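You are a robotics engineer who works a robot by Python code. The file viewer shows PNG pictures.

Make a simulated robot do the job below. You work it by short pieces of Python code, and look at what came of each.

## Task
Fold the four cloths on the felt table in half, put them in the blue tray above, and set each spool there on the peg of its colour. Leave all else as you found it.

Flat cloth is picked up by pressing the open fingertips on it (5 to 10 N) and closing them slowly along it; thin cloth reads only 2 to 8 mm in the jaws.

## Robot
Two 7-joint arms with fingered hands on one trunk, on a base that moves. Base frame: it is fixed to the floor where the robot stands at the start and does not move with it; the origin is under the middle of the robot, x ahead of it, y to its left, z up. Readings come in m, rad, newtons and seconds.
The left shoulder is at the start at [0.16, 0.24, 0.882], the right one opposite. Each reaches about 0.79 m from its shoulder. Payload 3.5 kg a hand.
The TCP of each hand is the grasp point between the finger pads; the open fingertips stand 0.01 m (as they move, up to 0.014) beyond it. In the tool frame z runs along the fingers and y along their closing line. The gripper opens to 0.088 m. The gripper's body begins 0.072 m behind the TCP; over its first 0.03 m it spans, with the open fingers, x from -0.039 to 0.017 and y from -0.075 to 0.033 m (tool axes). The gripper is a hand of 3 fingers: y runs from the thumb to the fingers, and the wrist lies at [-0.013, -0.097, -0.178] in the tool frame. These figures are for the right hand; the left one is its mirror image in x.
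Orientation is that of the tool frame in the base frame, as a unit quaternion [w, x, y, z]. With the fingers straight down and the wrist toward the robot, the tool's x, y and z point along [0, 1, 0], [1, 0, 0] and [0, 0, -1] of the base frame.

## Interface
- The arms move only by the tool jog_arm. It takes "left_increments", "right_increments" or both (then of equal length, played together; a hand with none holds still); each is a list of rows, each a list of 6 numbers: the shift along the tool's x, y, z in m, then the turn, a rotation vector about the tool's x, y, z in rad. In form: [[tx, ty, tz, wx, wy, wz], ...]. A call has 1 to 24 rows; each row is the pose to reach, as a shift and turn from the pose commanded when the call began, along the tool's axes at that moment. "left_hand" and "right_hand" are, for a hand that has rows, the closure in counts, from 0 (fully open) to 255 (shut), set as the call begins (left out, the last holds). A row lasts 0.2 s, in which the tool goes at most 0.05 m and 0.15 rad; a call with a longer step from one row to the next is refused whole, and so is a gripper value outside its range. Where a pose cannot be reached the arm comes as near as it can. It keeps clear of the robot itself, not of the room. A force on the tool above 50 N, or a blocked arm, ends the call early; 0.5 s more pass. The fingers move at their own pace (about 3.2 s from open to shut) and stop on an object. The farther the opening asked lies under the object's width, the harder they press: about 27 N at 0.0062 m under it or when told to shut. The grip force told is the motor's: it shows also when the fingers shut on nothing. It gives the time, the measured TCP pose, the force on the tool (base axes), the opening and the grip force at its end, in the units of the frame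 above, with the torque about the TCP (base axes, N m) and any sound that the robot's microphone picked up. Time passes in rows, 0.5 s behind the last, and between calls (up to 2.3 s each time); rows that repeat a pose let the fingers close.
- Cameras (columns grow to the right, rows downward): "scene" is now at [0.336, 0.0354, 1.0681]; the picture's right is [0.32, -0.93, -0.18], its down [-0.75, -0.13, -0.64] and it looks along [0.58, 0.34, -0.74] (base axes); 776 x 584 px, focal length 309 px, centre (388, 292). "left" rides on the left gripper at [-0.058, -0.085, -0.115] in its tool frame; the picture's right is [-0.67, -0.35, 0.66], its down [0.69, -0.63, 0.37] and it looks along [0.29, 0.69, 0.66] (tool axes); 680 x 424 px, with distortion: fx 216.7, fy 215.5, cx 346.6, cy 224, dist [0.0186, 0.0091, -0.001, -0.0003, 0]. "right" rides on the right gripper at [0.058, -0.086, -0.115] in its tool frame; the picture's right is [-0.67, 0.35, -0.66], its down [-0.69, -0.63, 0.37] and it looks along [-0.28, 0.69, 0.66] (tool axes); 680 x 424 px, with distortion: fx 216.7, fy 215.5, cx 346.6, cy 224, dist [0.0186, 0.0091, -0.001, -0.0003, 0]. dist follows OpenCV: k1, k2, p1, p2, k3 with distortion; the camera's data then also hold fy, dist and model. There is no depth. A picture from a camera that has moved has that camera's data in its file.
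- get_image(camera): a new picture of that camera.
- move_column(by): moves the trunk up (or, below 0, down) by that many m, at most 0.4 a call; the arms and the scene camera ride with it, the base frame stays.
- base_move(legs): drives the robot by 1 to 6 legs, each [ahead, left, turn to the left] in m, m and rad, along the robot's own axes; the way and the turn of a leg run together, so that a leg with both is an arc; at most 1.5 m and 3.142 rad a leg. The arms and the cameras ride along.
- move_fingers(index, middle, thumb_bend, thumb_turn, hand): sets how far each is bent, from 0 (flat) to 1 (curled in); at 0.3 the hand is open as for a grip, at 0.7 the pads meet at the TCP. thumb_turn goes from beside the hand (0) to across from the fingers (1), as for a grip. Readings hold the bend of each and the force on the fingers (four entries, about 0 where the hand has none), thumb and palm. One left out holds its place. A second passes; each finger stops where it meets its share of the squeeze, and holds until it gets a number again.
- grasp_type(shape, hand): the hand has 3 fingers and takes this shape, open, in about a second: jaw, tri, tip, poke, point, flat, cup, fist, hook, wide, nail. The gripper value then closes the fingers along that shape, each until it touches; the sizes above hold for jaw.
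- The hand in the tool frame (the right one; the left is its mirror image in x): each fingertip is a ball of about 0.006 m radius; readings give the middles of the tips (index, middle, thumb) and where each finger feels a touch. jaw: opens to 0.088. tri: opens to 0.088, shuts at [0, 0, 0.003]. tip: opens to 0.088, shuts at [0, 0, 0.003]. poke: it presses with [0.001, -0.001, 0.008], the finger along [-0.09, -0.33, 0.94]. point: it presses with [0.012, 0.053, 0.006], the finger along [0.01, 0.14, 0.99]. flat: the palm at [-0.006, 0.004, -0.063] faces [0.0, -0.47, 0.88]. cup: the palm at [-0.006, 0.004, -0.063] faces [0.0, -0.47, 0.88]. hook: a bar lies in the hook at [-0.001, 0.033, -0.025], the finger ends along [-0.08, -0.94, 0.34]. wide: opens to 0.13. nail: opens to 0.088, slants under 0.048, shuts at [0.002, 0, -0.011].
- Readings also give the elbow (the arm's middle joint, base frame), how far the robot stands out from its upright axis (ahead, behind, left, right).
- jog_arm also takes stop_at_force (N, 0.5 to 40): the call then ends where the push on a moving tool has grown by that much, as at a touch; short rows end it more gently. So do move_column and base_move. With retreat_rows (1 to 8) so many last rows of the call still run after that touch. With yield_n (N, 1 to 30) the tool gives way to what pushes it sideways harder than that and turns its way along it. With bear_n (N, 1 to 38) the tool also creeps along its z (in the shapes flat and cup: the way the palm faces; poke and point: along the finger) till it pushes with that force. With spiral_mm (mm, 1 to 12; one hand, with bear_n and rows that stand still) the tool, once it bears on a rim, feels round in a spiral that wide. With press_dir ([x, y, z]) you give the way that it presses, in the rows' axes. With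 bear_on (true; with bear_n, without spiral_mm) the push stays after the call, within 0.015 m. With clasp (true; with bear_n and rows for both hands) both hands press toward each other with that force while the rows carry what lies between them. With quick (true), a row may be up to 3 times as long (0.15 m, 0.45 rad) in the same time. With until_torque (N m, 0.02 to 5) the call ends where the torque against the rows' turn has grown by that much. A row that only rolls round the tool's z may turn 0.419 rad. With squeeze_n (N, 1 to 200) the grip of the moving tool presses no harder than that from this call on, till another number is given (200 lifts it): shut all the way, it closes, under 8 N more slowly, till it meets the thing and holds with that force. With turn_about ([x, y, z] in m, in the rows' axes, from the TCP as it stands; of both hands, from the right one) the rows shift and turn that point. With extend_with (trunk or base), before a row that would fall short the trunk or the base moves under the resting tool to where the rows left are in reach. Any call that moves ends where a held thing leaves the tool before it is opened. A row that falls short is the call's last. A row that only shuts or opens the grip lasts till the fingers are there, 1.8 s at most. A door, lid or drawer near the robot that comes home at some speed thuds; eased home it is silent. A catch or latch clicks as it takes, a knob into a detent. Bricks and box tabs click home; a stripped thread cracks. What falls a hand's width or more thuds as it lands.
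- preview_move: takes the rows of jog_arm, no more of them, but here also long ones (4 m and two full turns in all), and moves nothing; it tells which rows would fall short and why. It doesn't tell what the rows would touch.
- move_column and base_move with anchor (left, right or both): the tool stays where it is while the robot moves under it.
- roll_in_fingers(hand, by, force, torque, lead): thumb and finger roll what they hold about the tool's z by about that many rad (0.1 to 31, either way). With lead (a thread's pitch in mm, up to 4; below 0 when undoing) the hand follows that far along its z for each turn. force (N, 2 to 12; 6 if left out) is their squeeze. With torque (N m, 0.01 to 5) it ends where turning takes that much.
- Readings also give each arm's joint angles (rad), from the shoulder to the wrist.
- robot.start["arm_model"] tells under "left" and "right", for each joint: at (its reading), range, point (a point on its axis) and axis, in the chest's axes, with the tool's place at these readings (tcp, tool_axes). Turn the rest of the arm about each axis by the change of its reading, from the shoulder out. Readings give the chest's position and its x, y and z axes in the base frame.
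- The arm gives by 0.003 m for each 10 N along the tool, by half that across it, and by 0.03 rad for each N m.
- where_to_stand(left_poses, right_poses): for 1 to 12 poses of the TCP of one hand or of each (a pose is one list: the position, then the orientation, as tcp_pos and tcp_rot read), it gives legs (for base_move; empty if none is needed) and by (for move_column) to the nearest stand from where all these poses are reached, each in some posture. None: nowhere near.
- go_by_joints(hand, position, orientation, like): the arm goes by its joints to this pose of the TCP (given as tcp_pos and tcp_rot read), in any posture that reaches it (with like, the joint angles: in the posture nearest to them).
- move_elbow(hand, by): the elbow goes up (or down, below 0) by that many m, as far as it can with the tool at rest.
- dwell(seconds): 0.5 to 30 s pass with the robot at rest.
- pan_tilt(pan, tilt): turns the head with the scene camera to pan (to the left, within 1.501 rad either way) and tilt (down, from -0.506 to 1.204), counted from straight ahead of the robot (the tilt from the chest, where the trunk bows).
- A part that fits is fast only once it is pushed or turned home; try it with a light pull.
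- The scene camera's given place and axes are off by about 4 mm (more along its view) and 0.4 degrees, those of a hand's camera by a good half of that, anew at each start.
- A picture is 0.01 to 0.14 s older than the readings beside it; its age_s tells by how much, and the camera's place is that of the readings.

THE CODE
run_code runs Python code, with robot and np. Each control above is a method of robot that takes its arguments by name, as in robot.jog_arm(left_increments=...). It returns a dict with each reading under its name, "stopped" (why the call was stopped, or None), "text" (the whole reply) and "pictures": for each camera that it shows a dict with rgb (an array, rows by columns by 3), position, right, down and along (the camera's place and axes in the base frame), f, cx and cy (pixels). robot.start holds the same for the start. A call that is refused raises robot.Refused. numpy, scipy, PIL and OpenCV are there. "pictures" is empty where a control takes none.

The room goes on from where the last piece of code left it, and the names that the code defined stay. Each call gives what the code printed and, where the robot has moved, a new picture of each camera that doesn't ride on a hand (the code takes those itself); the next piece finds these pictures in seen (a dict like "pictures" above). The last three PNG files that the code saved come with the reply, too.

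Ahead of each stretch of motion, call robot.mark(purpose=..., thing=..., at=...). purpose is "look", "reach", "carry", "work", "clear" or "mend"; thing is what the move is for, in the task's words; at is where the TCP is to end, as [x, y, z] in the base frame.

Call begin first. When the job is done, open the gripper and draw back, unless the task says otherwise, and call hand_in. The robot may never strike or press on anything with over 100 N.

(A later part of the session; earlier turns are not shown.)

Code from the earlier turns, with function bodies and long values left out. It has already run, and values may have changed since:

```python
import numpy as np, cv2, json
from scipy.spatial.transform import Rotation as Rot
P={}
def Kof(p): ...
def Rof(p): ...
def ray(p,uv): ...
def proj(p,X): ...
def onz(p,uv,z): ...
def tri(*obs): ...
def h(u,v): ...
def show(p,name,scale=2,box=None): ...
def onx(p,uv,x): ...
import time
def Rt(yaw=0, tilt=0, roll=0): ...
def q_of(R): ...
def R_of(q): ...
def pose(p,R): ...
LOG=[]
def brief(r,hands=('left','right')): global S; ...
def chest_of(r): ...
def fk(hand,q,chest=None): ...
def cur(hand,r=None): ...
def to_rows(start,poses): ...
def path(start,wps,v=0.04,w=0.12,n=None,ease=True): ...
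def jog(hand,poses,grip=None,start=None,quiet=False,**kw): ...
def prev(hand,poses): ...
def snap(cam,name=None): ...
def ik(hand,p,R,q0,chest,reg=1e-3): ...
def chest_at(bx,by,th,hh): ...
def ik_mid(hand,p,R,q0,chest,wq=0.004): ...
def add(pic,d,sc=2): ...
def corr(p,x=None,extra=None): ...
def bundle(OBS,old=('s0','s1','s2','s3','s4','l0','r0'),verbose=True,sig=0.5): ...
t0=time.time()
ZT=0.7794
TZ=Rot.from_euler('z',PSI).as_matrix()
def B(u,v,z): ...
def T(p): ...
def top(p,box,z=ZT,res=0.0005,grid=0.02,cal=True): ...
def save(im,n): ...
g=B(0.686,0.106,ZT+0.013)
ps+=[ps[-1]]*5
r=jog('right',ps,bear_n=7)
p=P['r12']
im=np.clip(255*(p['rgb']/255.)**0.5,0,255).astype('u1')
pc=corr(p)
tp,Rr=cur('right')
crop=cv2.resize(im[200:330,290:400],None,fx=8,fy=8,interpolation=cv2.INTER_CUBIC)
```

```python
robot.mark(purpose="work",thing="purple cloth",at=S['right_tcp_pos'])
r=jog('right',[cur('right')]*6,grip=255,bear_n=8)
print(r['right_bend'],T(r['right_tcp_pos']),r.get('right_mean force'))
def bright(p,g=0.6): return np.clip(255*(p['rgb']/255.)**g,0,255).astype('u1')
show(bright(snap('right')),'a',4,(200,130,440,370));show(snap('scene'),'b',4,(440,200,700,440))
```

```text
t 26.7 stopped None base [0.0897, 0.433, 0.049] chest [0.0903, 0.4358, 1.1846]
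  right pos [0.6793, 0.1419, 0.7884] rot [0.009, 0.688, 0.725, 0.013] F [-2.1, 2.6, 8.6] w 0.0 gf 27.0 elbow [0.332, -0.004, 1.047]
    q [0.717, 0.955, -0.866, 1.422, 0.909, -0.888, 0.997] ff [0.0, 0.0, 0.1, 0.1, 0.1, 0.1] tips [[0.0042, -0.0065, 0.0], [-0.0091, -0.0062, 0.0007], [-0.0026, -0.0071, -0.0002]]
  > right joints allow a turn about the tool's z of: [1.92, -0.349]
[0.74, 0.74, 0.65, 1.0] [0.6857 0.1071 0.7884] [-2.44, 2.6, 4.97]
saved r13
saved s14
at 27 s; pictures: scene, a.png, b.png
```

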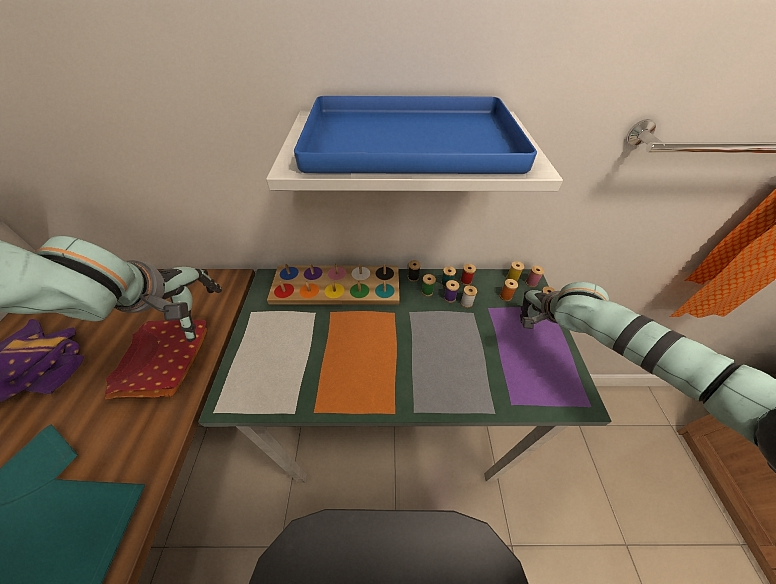

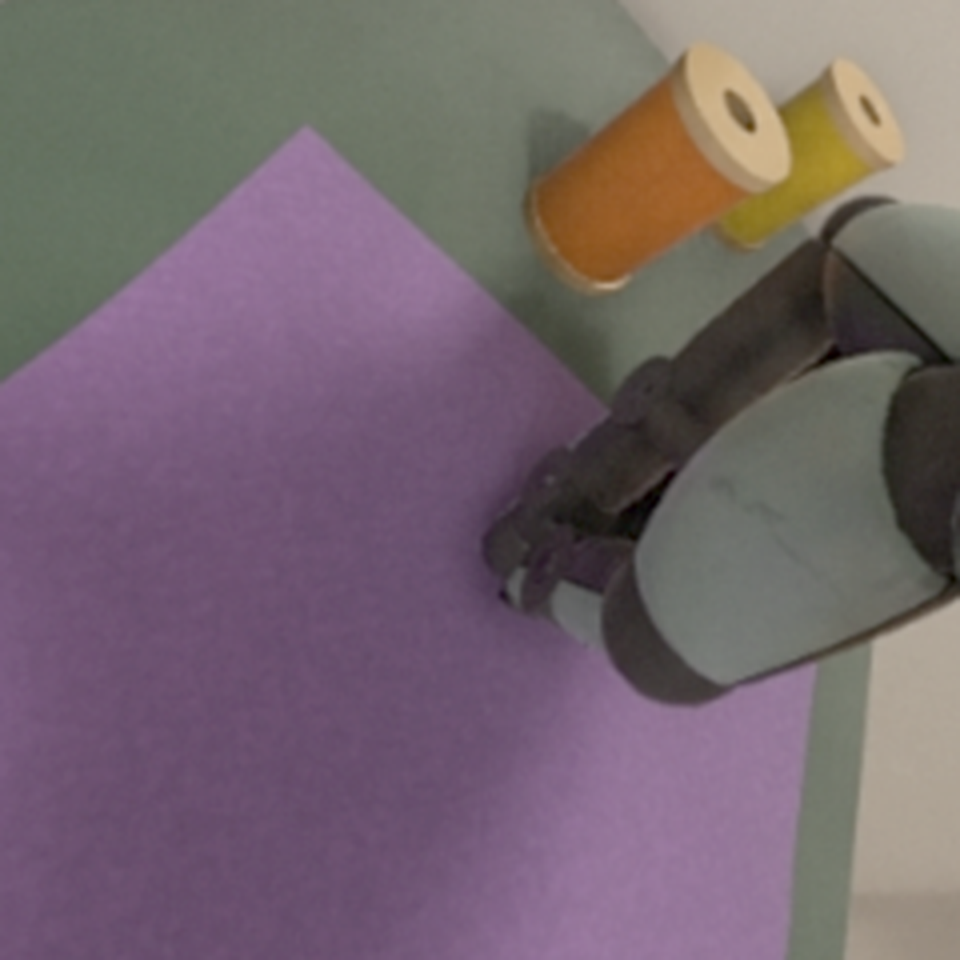

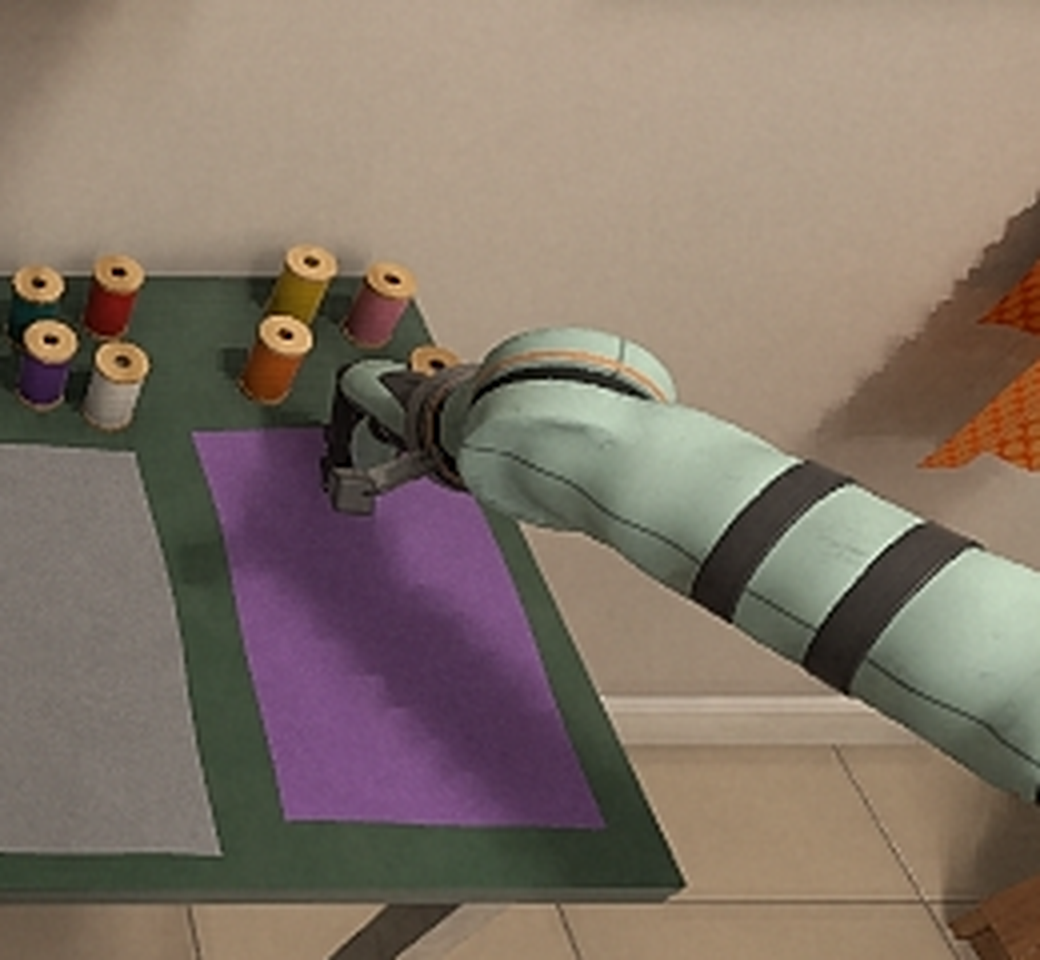

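```python
robot.mark(purpose="mend",thing="purple cloth",at=list(map(float,B(0.684,0.104,ZT+0.01))))
ps=path(cur('right'),[(B(0.685,0.105,ZT+0.019),Rt(0,0.0))],n=2)+path((B(0.685,0.105,ZT+0.019),Rt(0,0.0)),[(B(0.684,0.104,ZT+0.018),Rt(0,-0.04))],n=6)
r=jog('right',ps,grip=100)
print(r['right_bend'],T(r['right_tcp_pos']),r['right_wrist_torque'])
p=snap('right');save(top(p,(0.60,0.78,0.0,0.22),res=0.00025),'a')
ps=[(B(0.684,0.104,ZT+0.0135),Rt(0,-0.04))]*7
r=jog('right',ps,bear_n=8)
print(r['right_bend'],T(r['right_tcp_pos']),r.get('right_mean force'),r['right_wrist_torque'])
show(bright(snap('right')),'b',4,(200,130,440,370))
```

```text
t 28.5 stopped None base [0.0897, 0.433, 0.049] chest [0.0924, 0.4348, 1.1845]
  right pos [0.6791, 0.1381, 0.7933] rot [-0.014, 0.691, 0.723, -0.012] F [-0.2, 1.4, -0.6] w 0.0538 gf 0.1 elbow [0.34, -0.003, 1.055]
    q [0.759, 0.965, -0.88, 1.403, 1.031, -0.96, 0.962] ff [0.0, 0.0, 0.0, 0.0, 0.1, 0.1] tips [[0.0046, 0.0326, 0.0044], [-0.0092, 0.032, 0.0034], [0.0006, -0.0339, 0.0024]]
  > right joints allow a turn about the tool's z of: [1.92, -1.222]
[0.45, 0.46, 0.46, 1.0] [0.6853 0.1033 0.7933] [-0.05, -0.26, -0.08]
saved r15
t 30.0 stopped None base [0.0897, 0.433, 0.049] chest [0.0913, 0.4352, 1.1845]
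  right pos [0.6779, 0.1386, 0.7911] rot [-0.009, 0.688, 0.725, -0.014] F [0.1, 2.3, 7.8] w 0.0533 gf 0.1 elbow [0.339, -0.002, 1.054]
    q [0.754, 0.96, -0.881, 1.401, 1.014, -0.955, 0.96] ff [0.0, 0.0, 0.0, 0.0, 0.0, 0.1] tips [[0.0061, 0.0315, 0.0032], [-0.0092, 0.032, 0.0034], [0.0006, -0.0339, 0.0024]]
  > right joints allow a turn about the tool's z of: [1.92, -1.222]
[0.46, 0.46, 0.45, 1.0] [0.6841 0.1039 0.7911] [-0.26, 1.22, 8.29] [-0.26, -0.49, -0.11]
saved r16
at 30 s; pictures: scene, a.png, b.png
```

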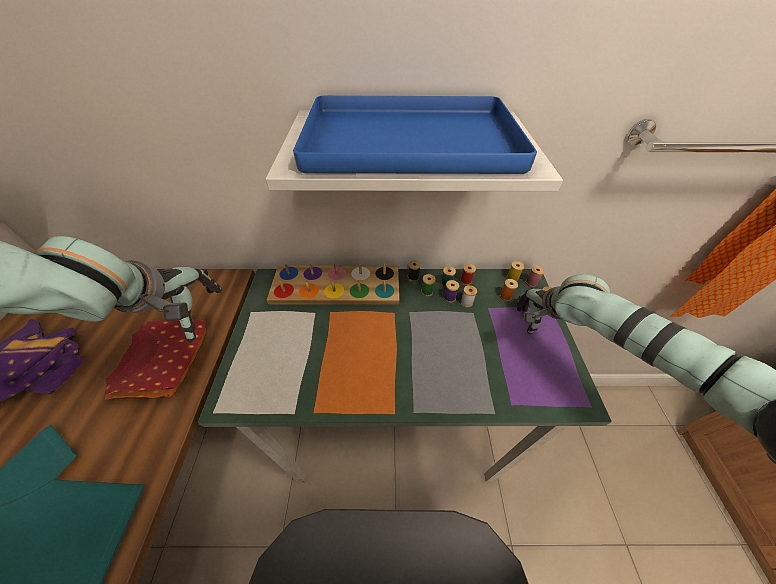

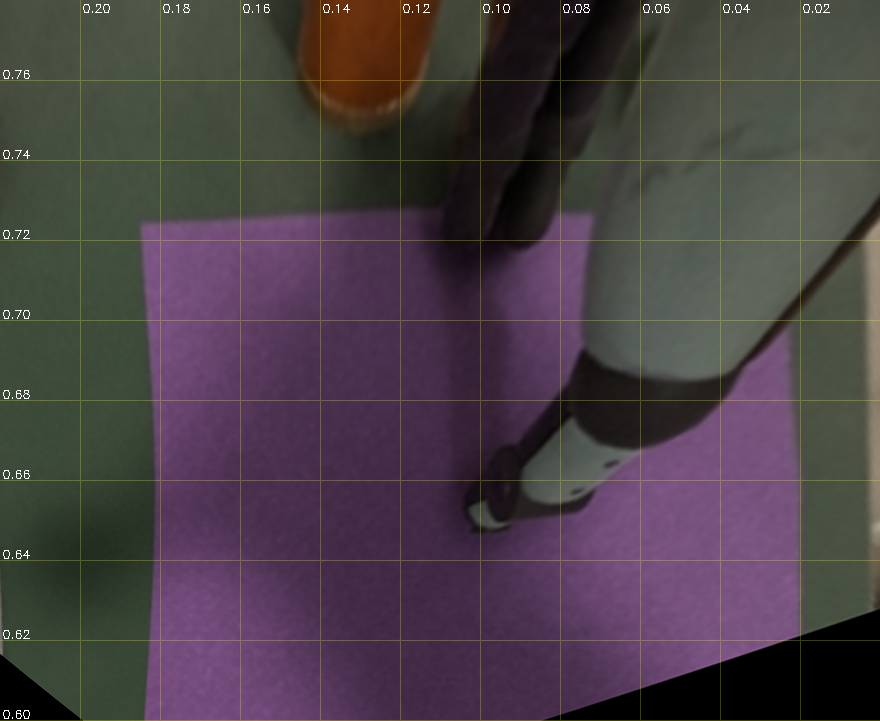

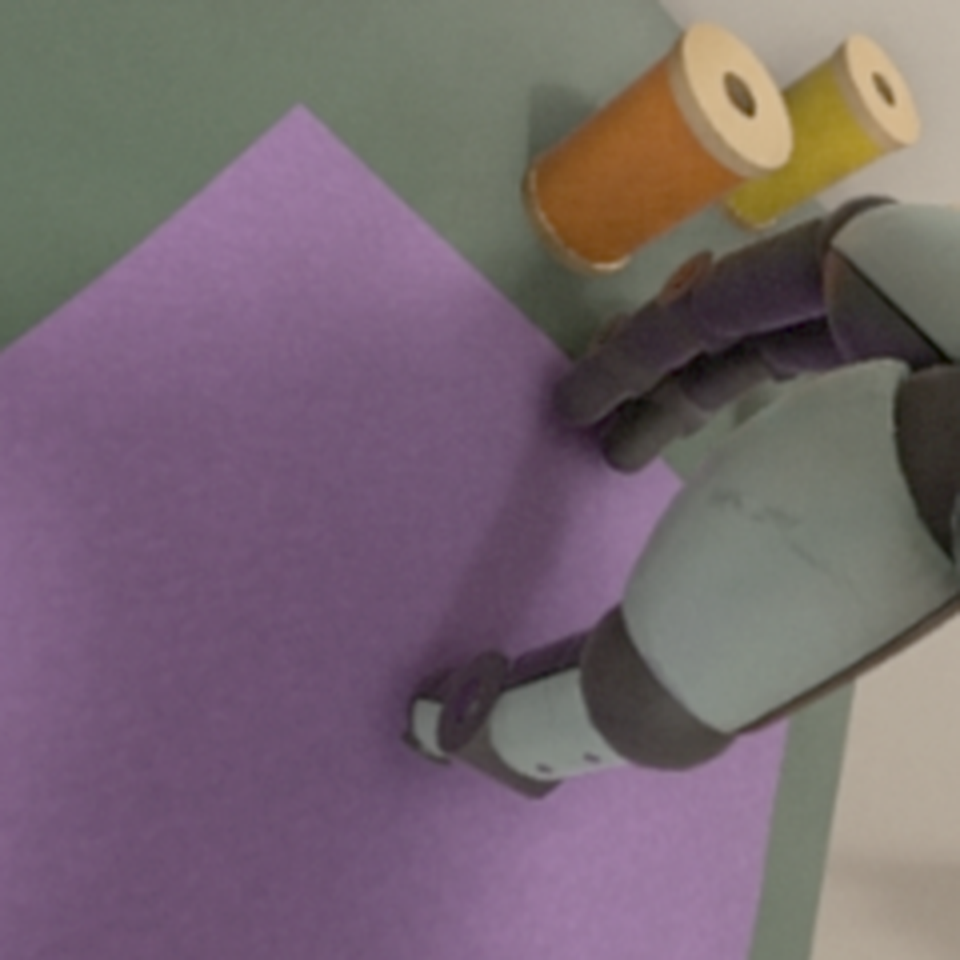

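```python
def tilt_of(R):
    M=TZ.T@R; return np.arcsin(M[2,1]),np.arcsin(M[2,0]),np.arctan2(M[1,1],M[0,1])
print(tilt_of(cur('right')[1]))
p0,Rr=cur('right')
robot.mark(purpose="mend",thing="purple cloth",at=S['right_tcp_pos'])
R1=Rot.from_rotvec(TZ@np.array([0,-0.024,0])).as_matrix()@Rr
r=jog('right',[(p0,R1)]*5,bear_n=10)
print(r['right_bend'],T(r['right_tcp_pos']),r.get('right_mean force'),r['right_wrist_torque'],tilt_of(cur('right')[1]))
```

```text
(np.float64(-0.03271449740404464), np.float64(-0.00621872897373933), np.float64(0.001257092126369627))
t 31.4 stopped None base [0.0897, 0.433, 0.049] chest [0.0903, 0.4357, 1.1846]
  right pos [0.6774, 0.1389, 0.7902] rot [-0.001, 0.688, 0.726, -0.006] F [1.0, 2.0, 10.3] w 0.0535 gf 0.0 elbow [0.336, -0.003, 1.051]
    q [0.74, 0.96, -0.876, 1.412, 0.974, -0.934, 0.972] ff [0.1, 0.0, 0.0, 0.0, 0.0, 0.0] tips [[0.0051, 0.0326, 0.0031], [-0.01, 0.0332, 0.0029], [0.0006, -0.0339, 0.0024]]
  > right joints allow a turn about the tool's z of: [1.92, -1.396]
[0.46, 0.46, 0.45, 1.0] [0.6836 0.1042 0.7902] [0.52, 1.95, 8.35] [-0.2, -0.38, -0.05] (np.float64(-0.01008356276885362), np.float64(-0.006800944419409591), np.float64(0.0027010072136453844))
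at 31 s; pictures: scene
```

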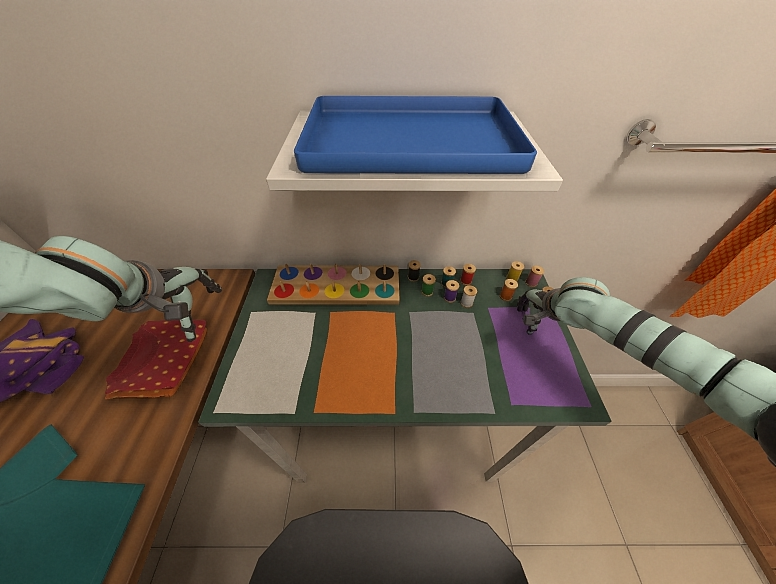

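```python
robot.mark(purpose="work",thing="purple cloth",at=S['right_tcp_pos'])
r=jog('right',[cur('right')]*6,grip=255,bear_n=9)
print(r['right_bend'],T(r['right_tcp_pos']),r.get('right_mean force'),r['right_wrist_torque'],tilt_of(cur('right')[1]))
show(bright(snap('right')),'a',4,(200,130,440,370));show(snap('scene'),'b',4,(440,200,700,440))
```

```text
t 34.9 stopped stopped in row 3 (right hand): the held thing left the tool; the commanded pose is now the measured one base [0.0897, 0.433, 0.049] chest [0.0924, 0.4346, 1.1844]
  right pos [0.6794, 0.1395, 0.7892] rot [-0.001, 0.689, 0.725, -0.004] F [1.5, 0.8, -2.1] w 0.0148 gf 27.2 elbow [0.336, -0.002, 1.05]
    q [0.738, 0.958, -0.873, 1.414, 0.965, -0.934, 0.981] ff [0.1, 0.1, 0.1, 0.1, 0.0, 0.0] tips [[0.0039, 0.0116, 0.0021], [-0.0089, 0.0115, -0.0007], [0.0018, 0.0078, -0.006]]
  > right joints allow a turn about the tool's z of: [1.92, -1.396]
  > stopped in row 3 (right hand): the held thing left the tool; the commanded pose is now the measured one
[0.66, 0.69, 0.74, 1.0] [0.6856 0.1047 0.7892] [7.5, 1.44, 7.87] [-0.02, -0.1, 0.02] (np.float64(-0.0071754569053451836), np.float64(-0.004060537187372898), np.float64(-0.0001061885416155039))
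saved r17
saved s18
at 35 s; pictures: scene, a.png, b.png
```

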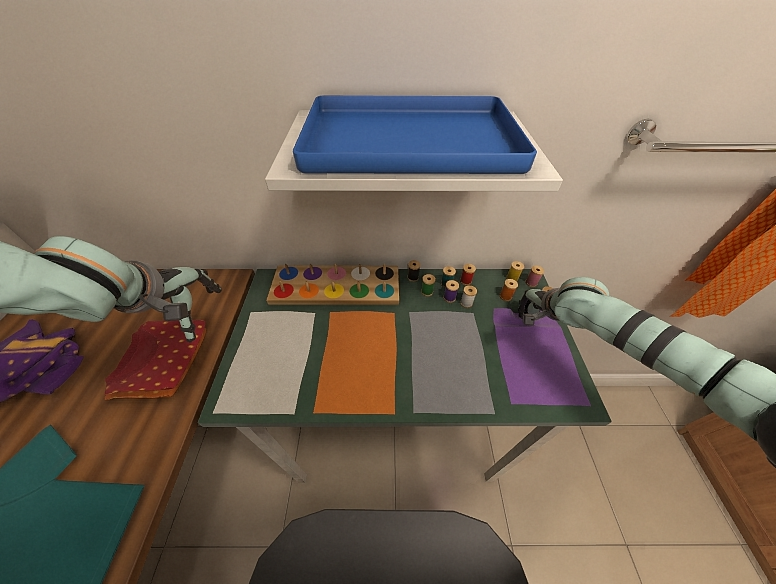

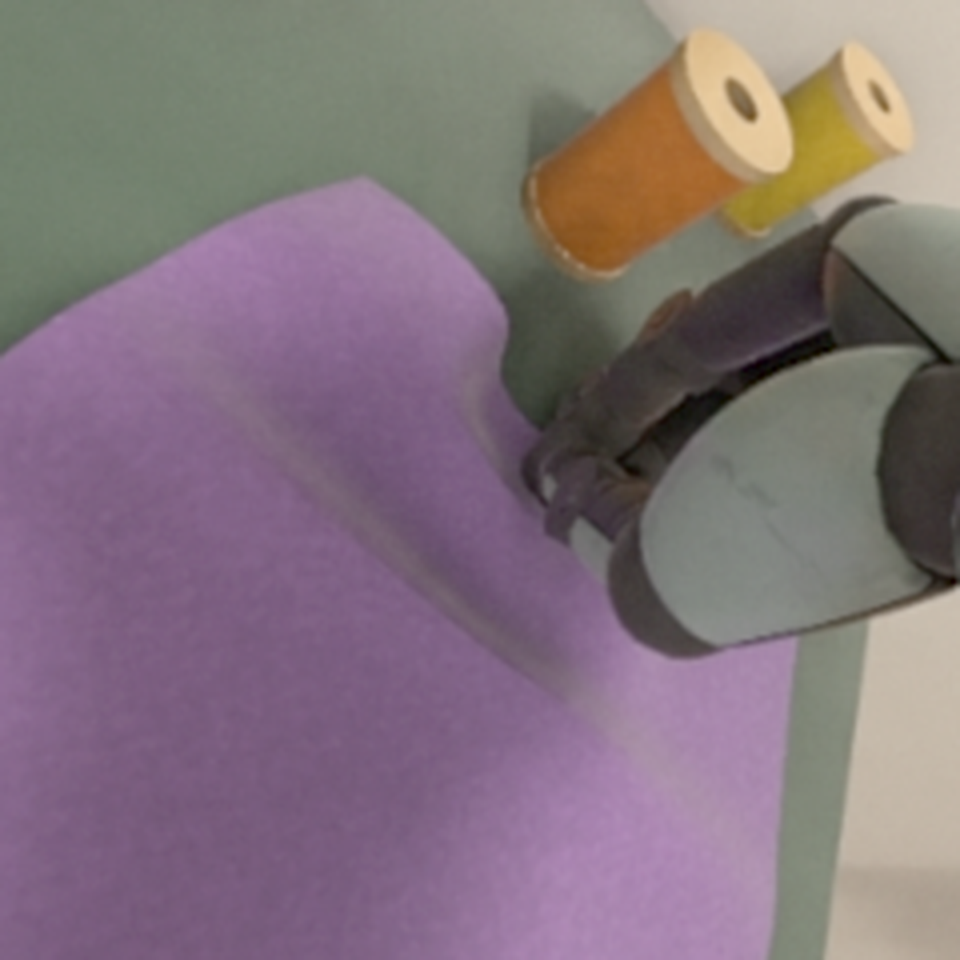

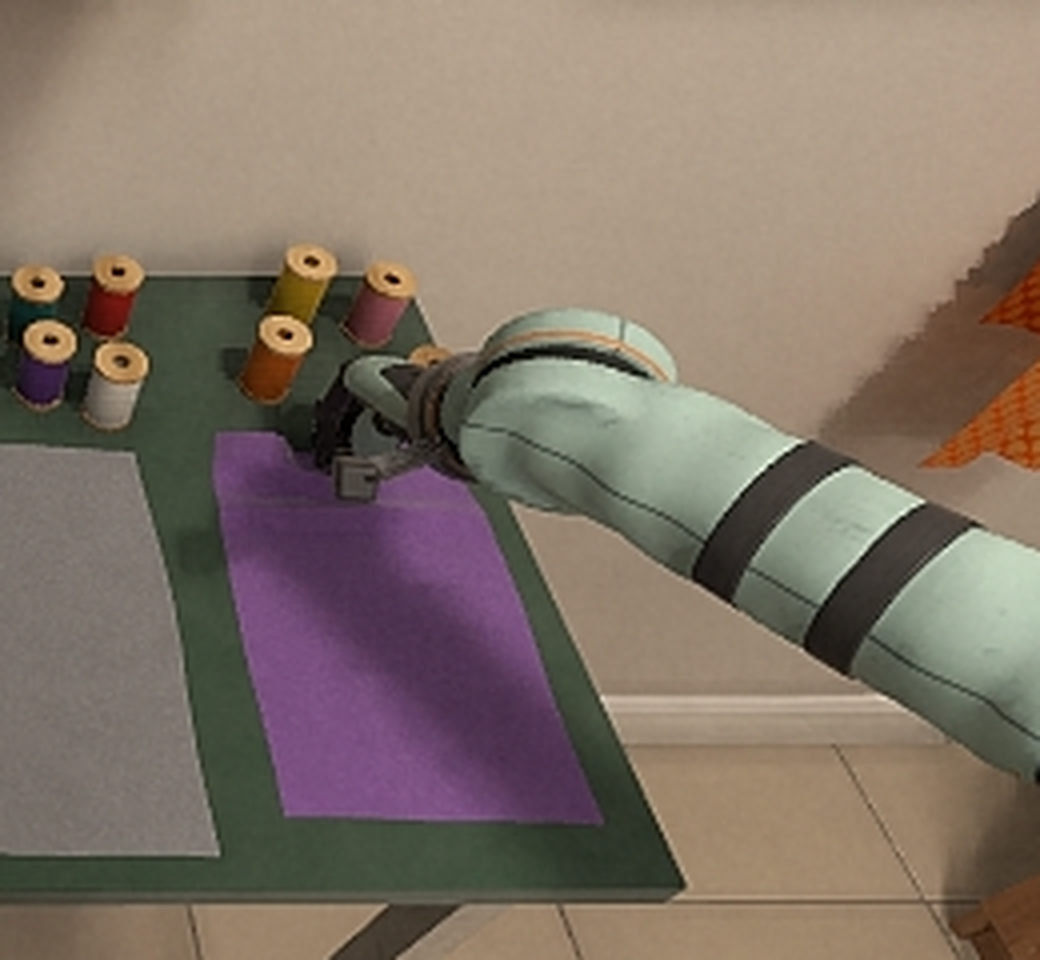

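```python
a=top(P['r17'],(0.44,0.78,-0.02,0.24),res=0.0004);b=top(P['s18'],(0.44,0.78,-0.02,0.24),res=0.0004)
save(np.clip(255*(np.hstack([a,b])/255.)**0.7,0,255).astype('u1'),'a')
show(bright(P['r17']),'b',2)
try:
    import mujoco;print(mujoco.__version__)
except Exception as e: print(e)
```

```text
3.10.0
at 35 s; pictures: a.png, b.png
```

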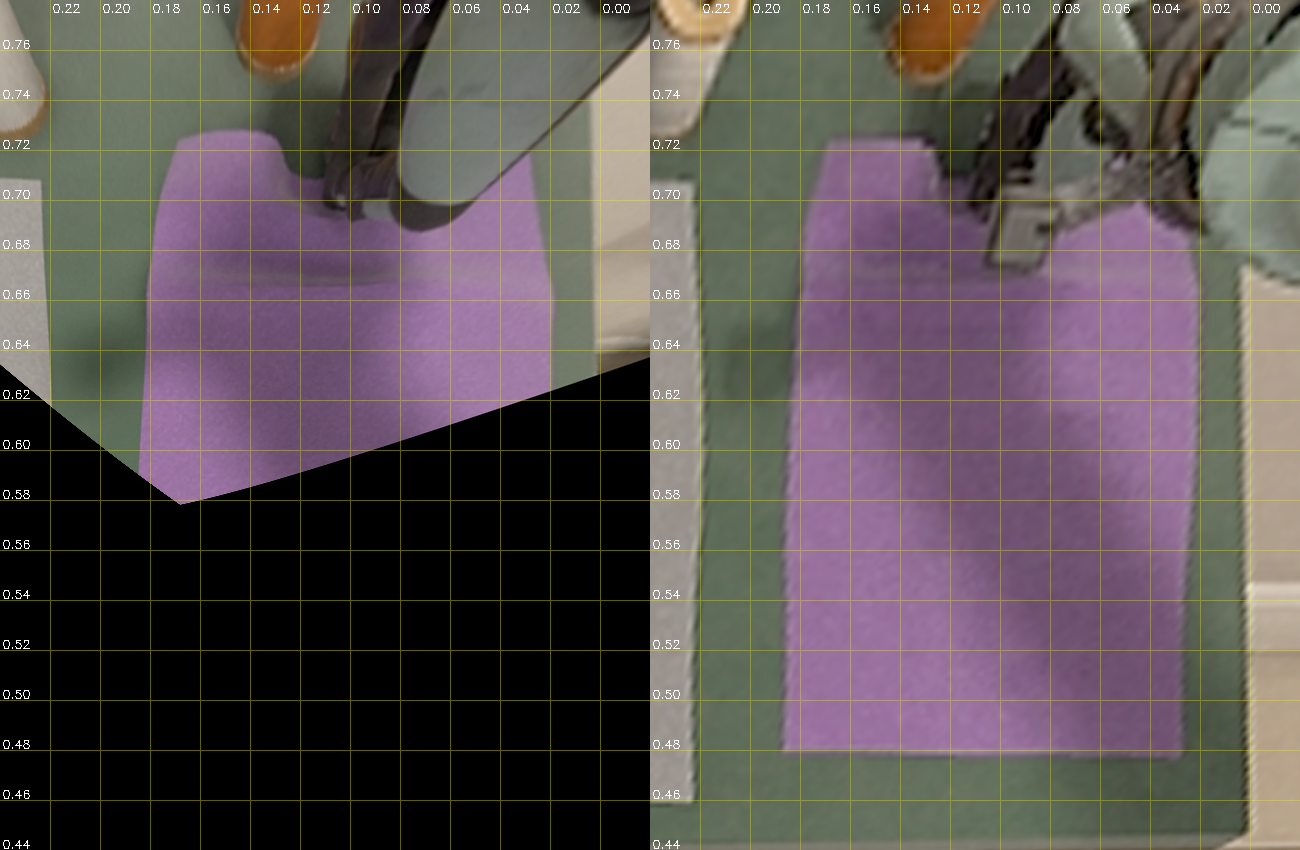

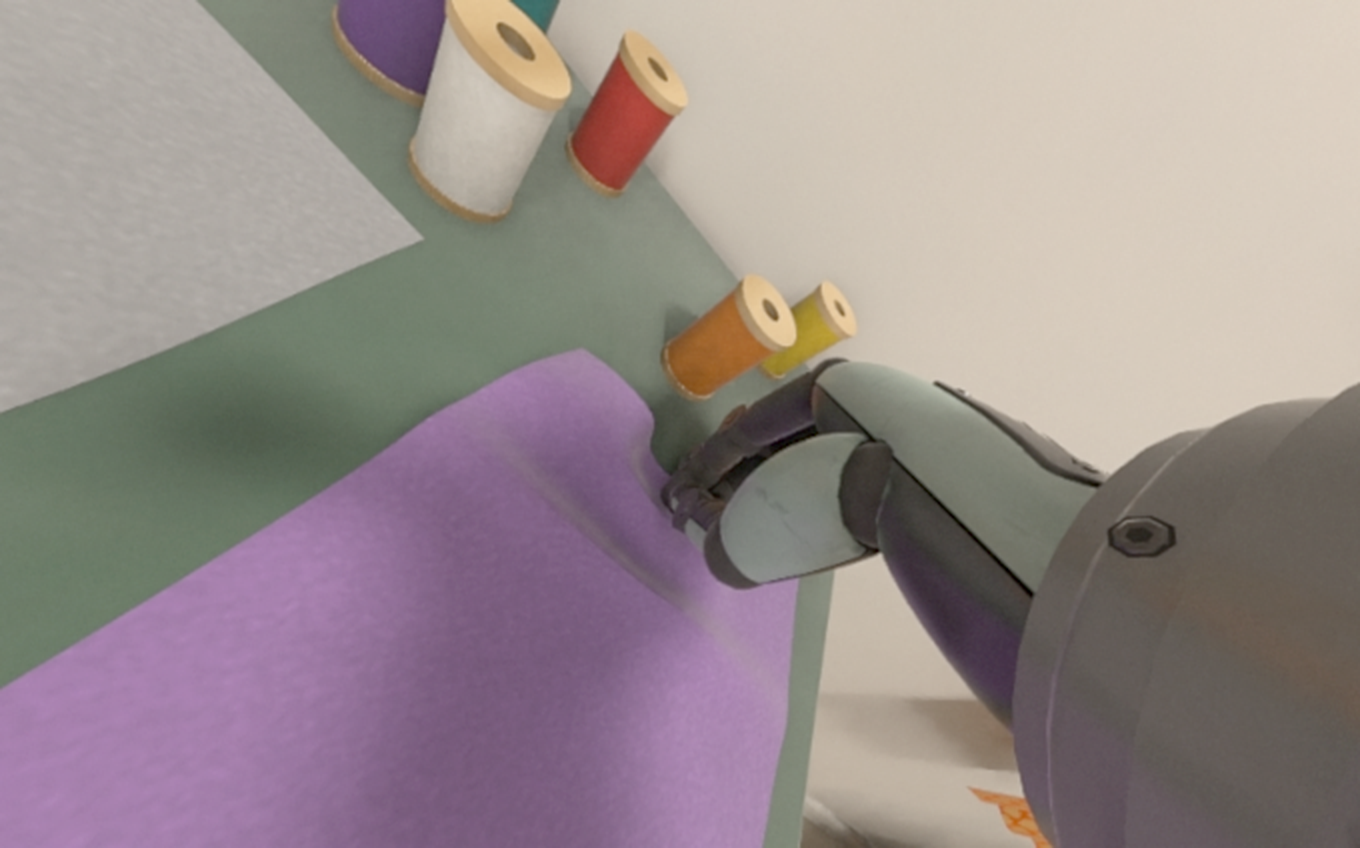

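```python
p0,Rr=cur('right')
g=p0+B(-0.003,0,0.02)
robot.mark(purpose="mend",thing="purple cloth",at=list(map(float,g)))
r=jog('right',path((p0,Rr),[(g,Rr)],n=4))
print(r['right_bend'],T(r['right_tcp_pos']))
show(bright(snap('right')),'a',4,(200,130,440,370));show(snap('scene'),'b',4,(440,200,700,440))
```

```text
t 36.8 stopped None base [0.0897, 0.433, 0.049] chest [0.0924, 0.4348, 1.1845]
  right pos [0.6765, 0.1389, 0.8091] rot [-0.001, 0.689, 0.725, -0.004] F [0.8, 2.4, -2.1] w 0.0 gf 3.0 elbow [0.334, -0.01, 1.06]
    q [0.744, 0.998, -0.857, 1.478, 1.0, -0.984, 1.005] ff [0.0, 0.1, 0.0, 0.0, 0.1, 0.0] tips [[0.0061, 0.0016, 0.0036], [-0.0102, 0.0009, 0.0032], [-0.0008, 0.0017, 0.0001]]
  > right joints allow a turn about the tool's z of: [2.094, -1.396]
[0.7, 0.71, 0.7, 1.0] [0.6827 0.1042 0.8091]
saved r19
saved s20
at 37 s; pictures: scene, a.png, b.png
```

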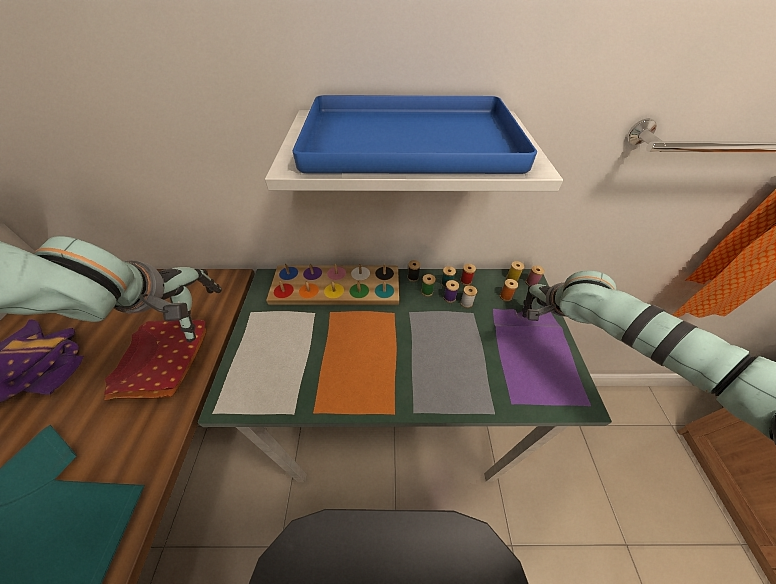

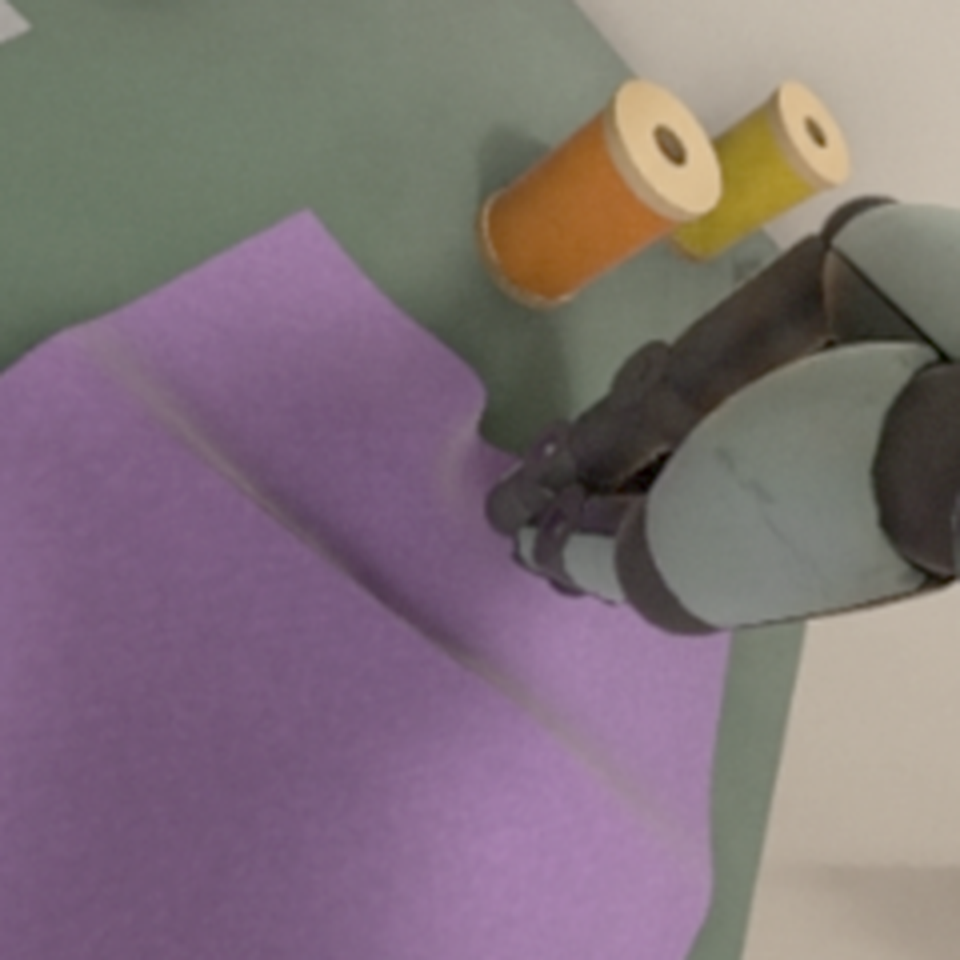

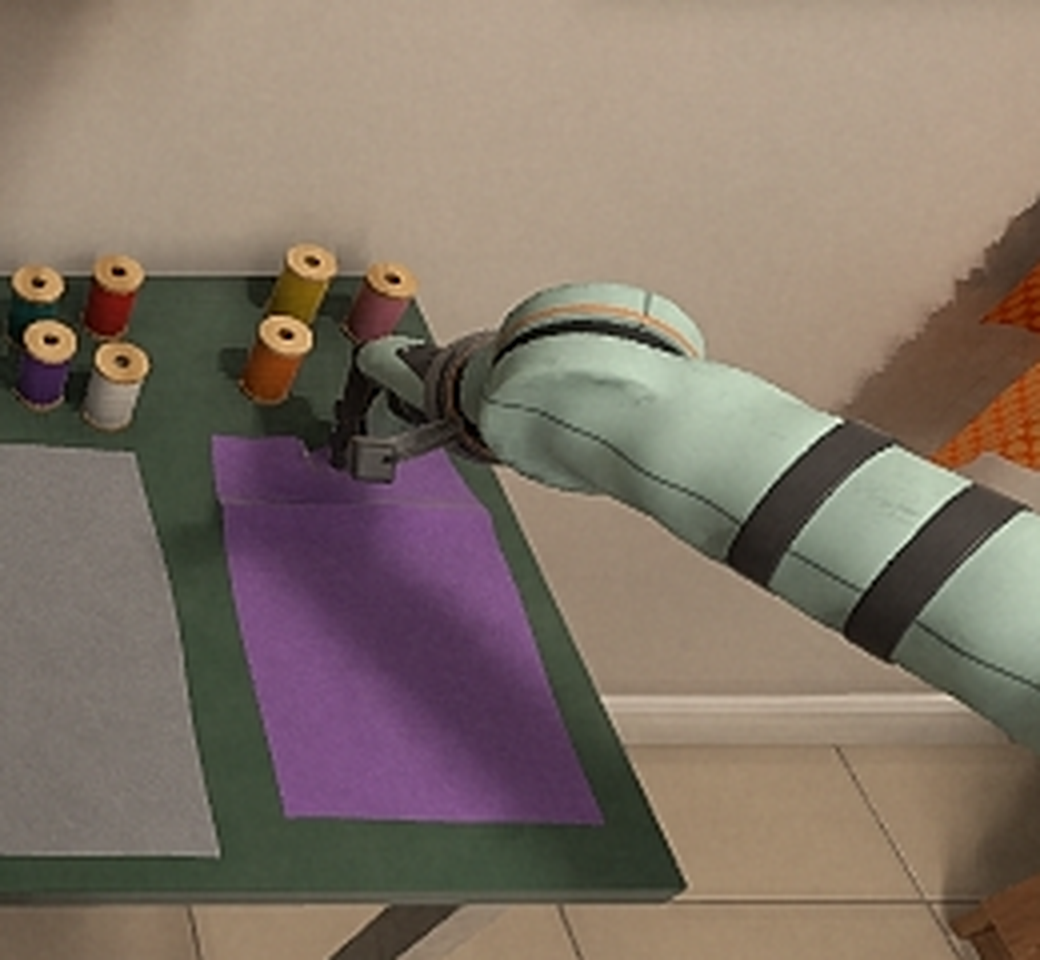

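```python
TH=np.array([0,-0.0495,0.001])
def tcp_for(Q,R,t=TH): return np.array(Q)-R@t
R1=Rt(0,0.22)
g=tcp_for(B(0.5545,0.105,0.7925),R1)
ps=path(cur('right'),[(g+B(0.05,0,0.025),Rt(0,0.12)),(g+B(0.005,0,0.012),R1),(g,R1)],n=14)
robot.mark(purpose="mend",thing="purple cloth",at=list(map(float,g)))
if prev('right',ps):
    r=jog('right',ps,grip=0)
    p0,_=cur('right')
    ps=[(g,R1)]*4+[(g+B(-0.004*i,0,0),R1) for i in range(1,7)]
    r=jog('right',ps,bear_n=5)
    print(r['right_bend'],T(r['right_tcp_pos']),r['right_wrist_torque'],tilt_of(cur('right')[1]))
    pr=snap('right');pz=snap('scene')
    a=top(pr,(0.44,0.78,-0.02,0.24),res=0.0004);b=top(pz,(0.44,0.78,-0.02,0.24),res=0.0004)
    save(np.clip(255*(np.hstack([a,b])/255.)**0.7,0,255).astype('u1'),'a');show(bright(pr),'b',2)
```

```text
every row is in reach
t 40.7 stopped None base [0.0897, 0.433, 0.049] chest [0.0918, 0.4346, 1.1845]
  right pos [0.596, 0.1357, 0.8036] rot [0.076, 0.685, 0.72, 0.077] F [0.7, 2.5, -0.7] w 0.0832 gf 0.0 elbow [0.2431, -0.051, 1.038]
    q [0.342, 1.094, -0.684, 1.878, 0.456, -0.902, 1.339] ff [0.1, 0.0, 0.0, 0.0, 0.0, 0.0] tips [[0.0041, 0.05, 0.0006], [-0.01, 0.0501, 0.0031], [-0.0006, -0.0507, 0.0007]]
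  > right joints allow a turn about the tool's z of: [2.967, -0.698]
t 43.2 stopped None base [0.0897, 0.433, 0.049] chest [0.0918, 0.435, 1.1845]
  right pos [0.5765, 0.1346, 0.7969] rot [0.074, 0.685, 0.72, 0.081] F [4.6, 1.0, 5.7] w 0.0862 gf 0.0 elbow [0.226, -0.055, 1.036]
    q [0.269, 1.101, -0.658, 1.922, 0.403, -0.89, 1.365] ff [0.1, 0.0, 0.1, 0.0, 0.7, 0.0] tips [[0.0041, 0.05, 0.0006], [-0.01, 0.0501, 0.0031], [0.0012, -0.0517, 0.0001]]
  > right_touch: [-, -, [0.0003, -0.0524, 0.0051]]
  > right joints allow a turn about the tool's z of: [2.443, -0.698]
[0.3, 0.3, 0.24, 1.0] [0.5826 0.105  0.7969] [0.03, 0.12, -0.01] (np.float64(0.2198607381448271), np.float64(0.004411505392969509), np.float64(-0.001687170679114241))
saved r21
saved s22
at 43 s; pictures: scene, a.png, b.png
```

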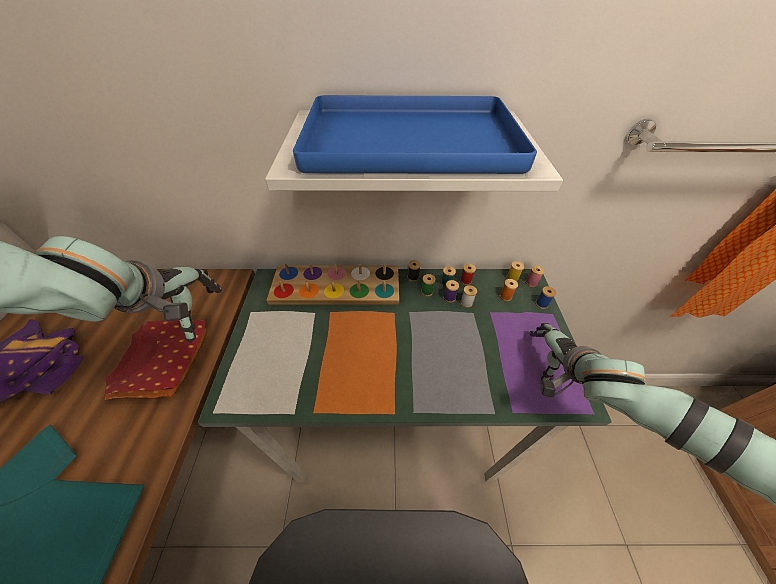

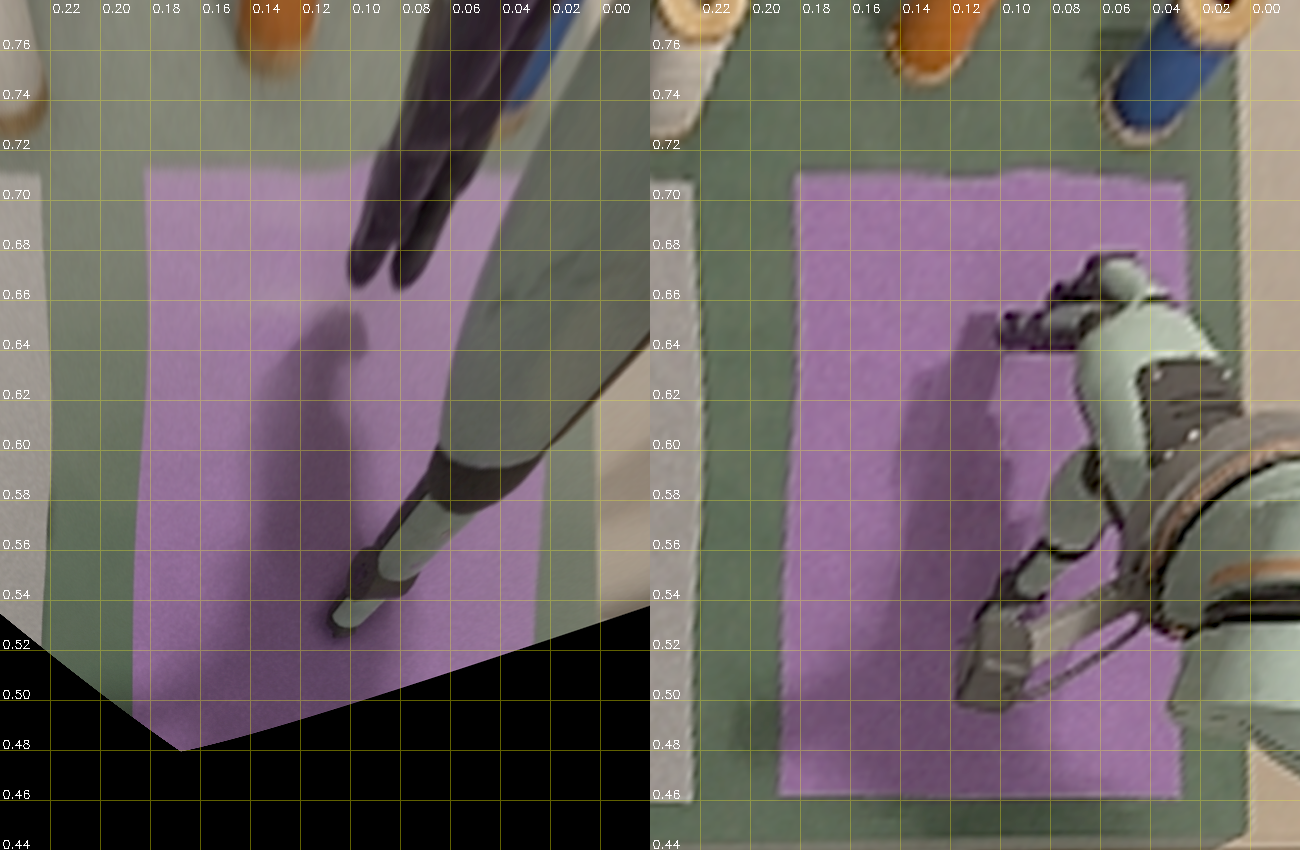

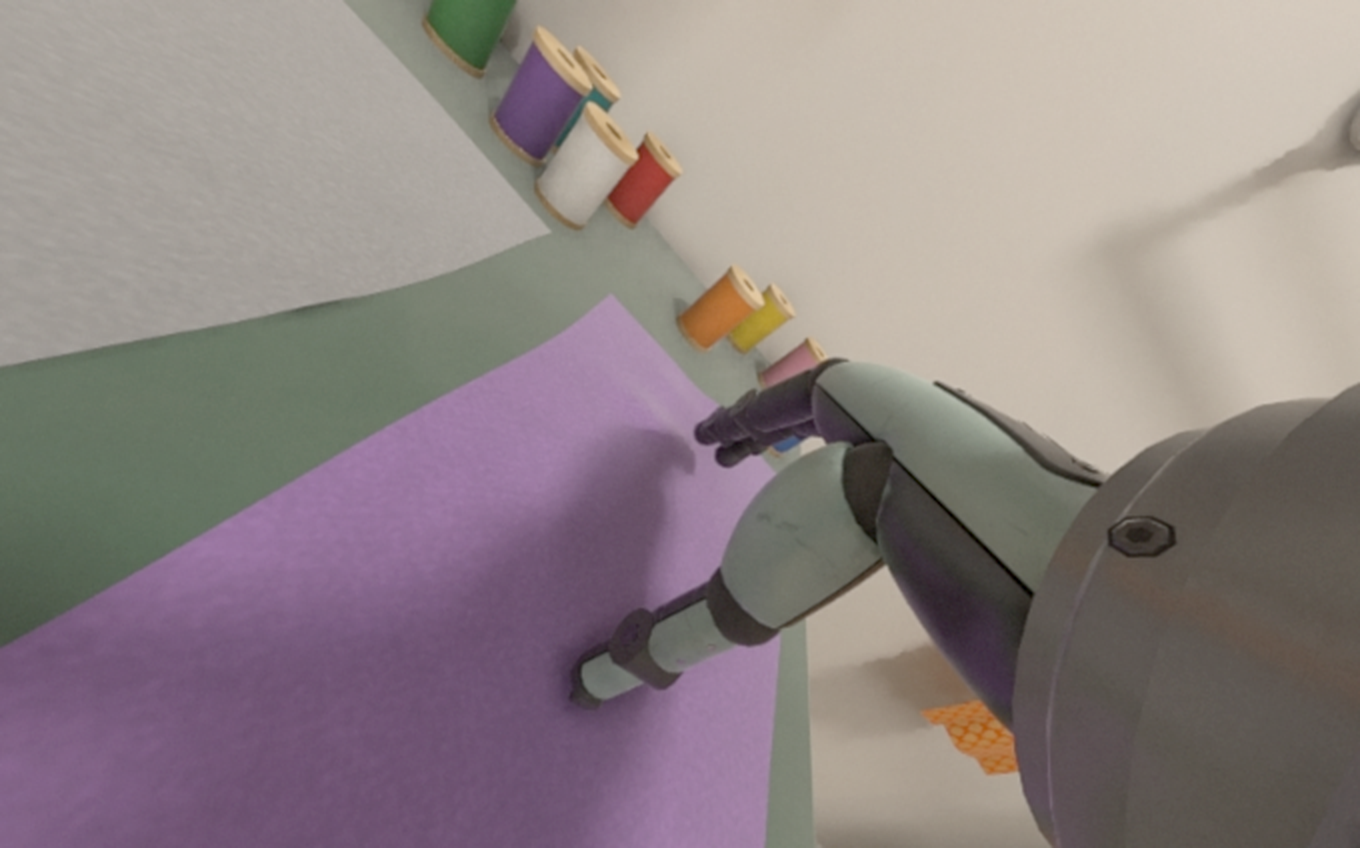

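```python
import os;print(os.cpu_count())
import mujoco, matplotlib; matplotlib.use('Agg'); import matplotlib.pyplot as plt
def toy(nu=13,nv=9,young=0,thick=0.001,mu=0.8,mass=0.008):
    el=f'<elasticity young="{young}" poisson="0" thickness="{thick}" elastic2d="bend"/>' if young else ''
    xml=f'''<mujoco><option timestep="0.001" solver="CG" iterations="60" tolerance="1e-7" integrator="Euler" viscosity="0.0005"/>
    <worldbody><geom type="plane" size="1 1 .1" friction="{mu}"/>
    <flexcomp name="c" type="grid" count="{nu} {nv} 1" spacing="{0.25/(nu-1)} {0.16/(nv-1)} 0.01" dim="2" mass="{mass}" radius="0.0012" pos="0 0 0.0012">
    <edge equality="true" solref="0.004 1"/><contact selfcollide="auto" solref="0.004 1" friction="{mu}" condim="3"/>{el}</flexcomp></worldbody></mujoco>'''
    m=mujoco.MjModel.from_xml_string(xml);m.dof_damping[:]=mass/(nu*nv)*3;d=mujoco.MjData(m);mujoco.mj_forward(m,d);return m,d
def drive(m,d,idx,fn,Tt):
    n=int(Tt/m.opt.timestep);rest=m.body_pos[m.flex_vertbodyid[idx]];ad=m.body_dofadr[m.flex_vertbodyid[idx]];mv=m.body_mass[m.flex_vertbodyid[0]]
    A=(ad[:,None]+np.arange(3)).ravel();old=m.dof_damping.copy();m.dof_armature[A]=0.05
    for k in range(n):
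        if len(idx):
            x=fn((k+1)/n)-rest; d.qvel[A]=(x.ravel()-d.qpos[A])/0.005
        mujoco.mj_step(m,d)
    m.dof_armature[A]=0
def draw(ax,X,nu,nv,el=35,az=200,lim=0.14):
    G=X.reshape(nu,nv,3);ax.plot_surface(G[...,0],G[...,1],G[...,2],edgecolor='k',lw=.3,color='violet',alpha=.9)
    c=X.mean(0);ax.set_xlim(c[0]-lim,c[0]+lim);ax.set_ylim(-lim,lim);ax.set_zlim(0,2*lim);ax.set_box_aspect((1,1,1),zoom=1.5);ax.view_init(el,az);ax.axis('off')
fig=plt.figure(figsize=(16,9));t0=time.time()
for j,(nu,nv,y) in enumerate([(13,9,0),(13,9,2e3),(13,9,2e4),(13,9,1e5),(11,7,2e3),(11,7,2e4)]):
    m,d=toy(nu,nv,y);d.qpos[2::3]+=np.random.rand(nu*nv)*2e-4;mujoco.mj_forward(m,d)
    idx=np.array([(nu-1)*nv+nv//2]);X0=d.flexvert_xpos[idx].copy()
    drive(m,d,idx,lambda s:X0+[-0.02*s,0,0],0.8);drive(m,d,np.array([],int),None,0.3)
    X=d.flexvert_xpos.copy();print(nu,y,(X[:,2].reshape(nu,nv)[:,nv//2]*1000).round(0),X[0],time.time()-t0)
    draw(fig.add_subplot(2,3,j+1,projection='3d'),X,nu,nv)
fig.savefig('a.png',dpi=80);plt.close('all')
```

```text
2
Traceback (most recent call last):
  File "code26", line 3, in <module>
    import mujoco, matplotlib; matplotlib.use('Agg'); import matplotlib.pyplot as plt
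    ^^^^^^^^^^^^^^^^^^^^^^^^^
ModuleNotFoundError: No module named 'matplotlib'
at 43 s; pictures: none, as the robot has not moved
```

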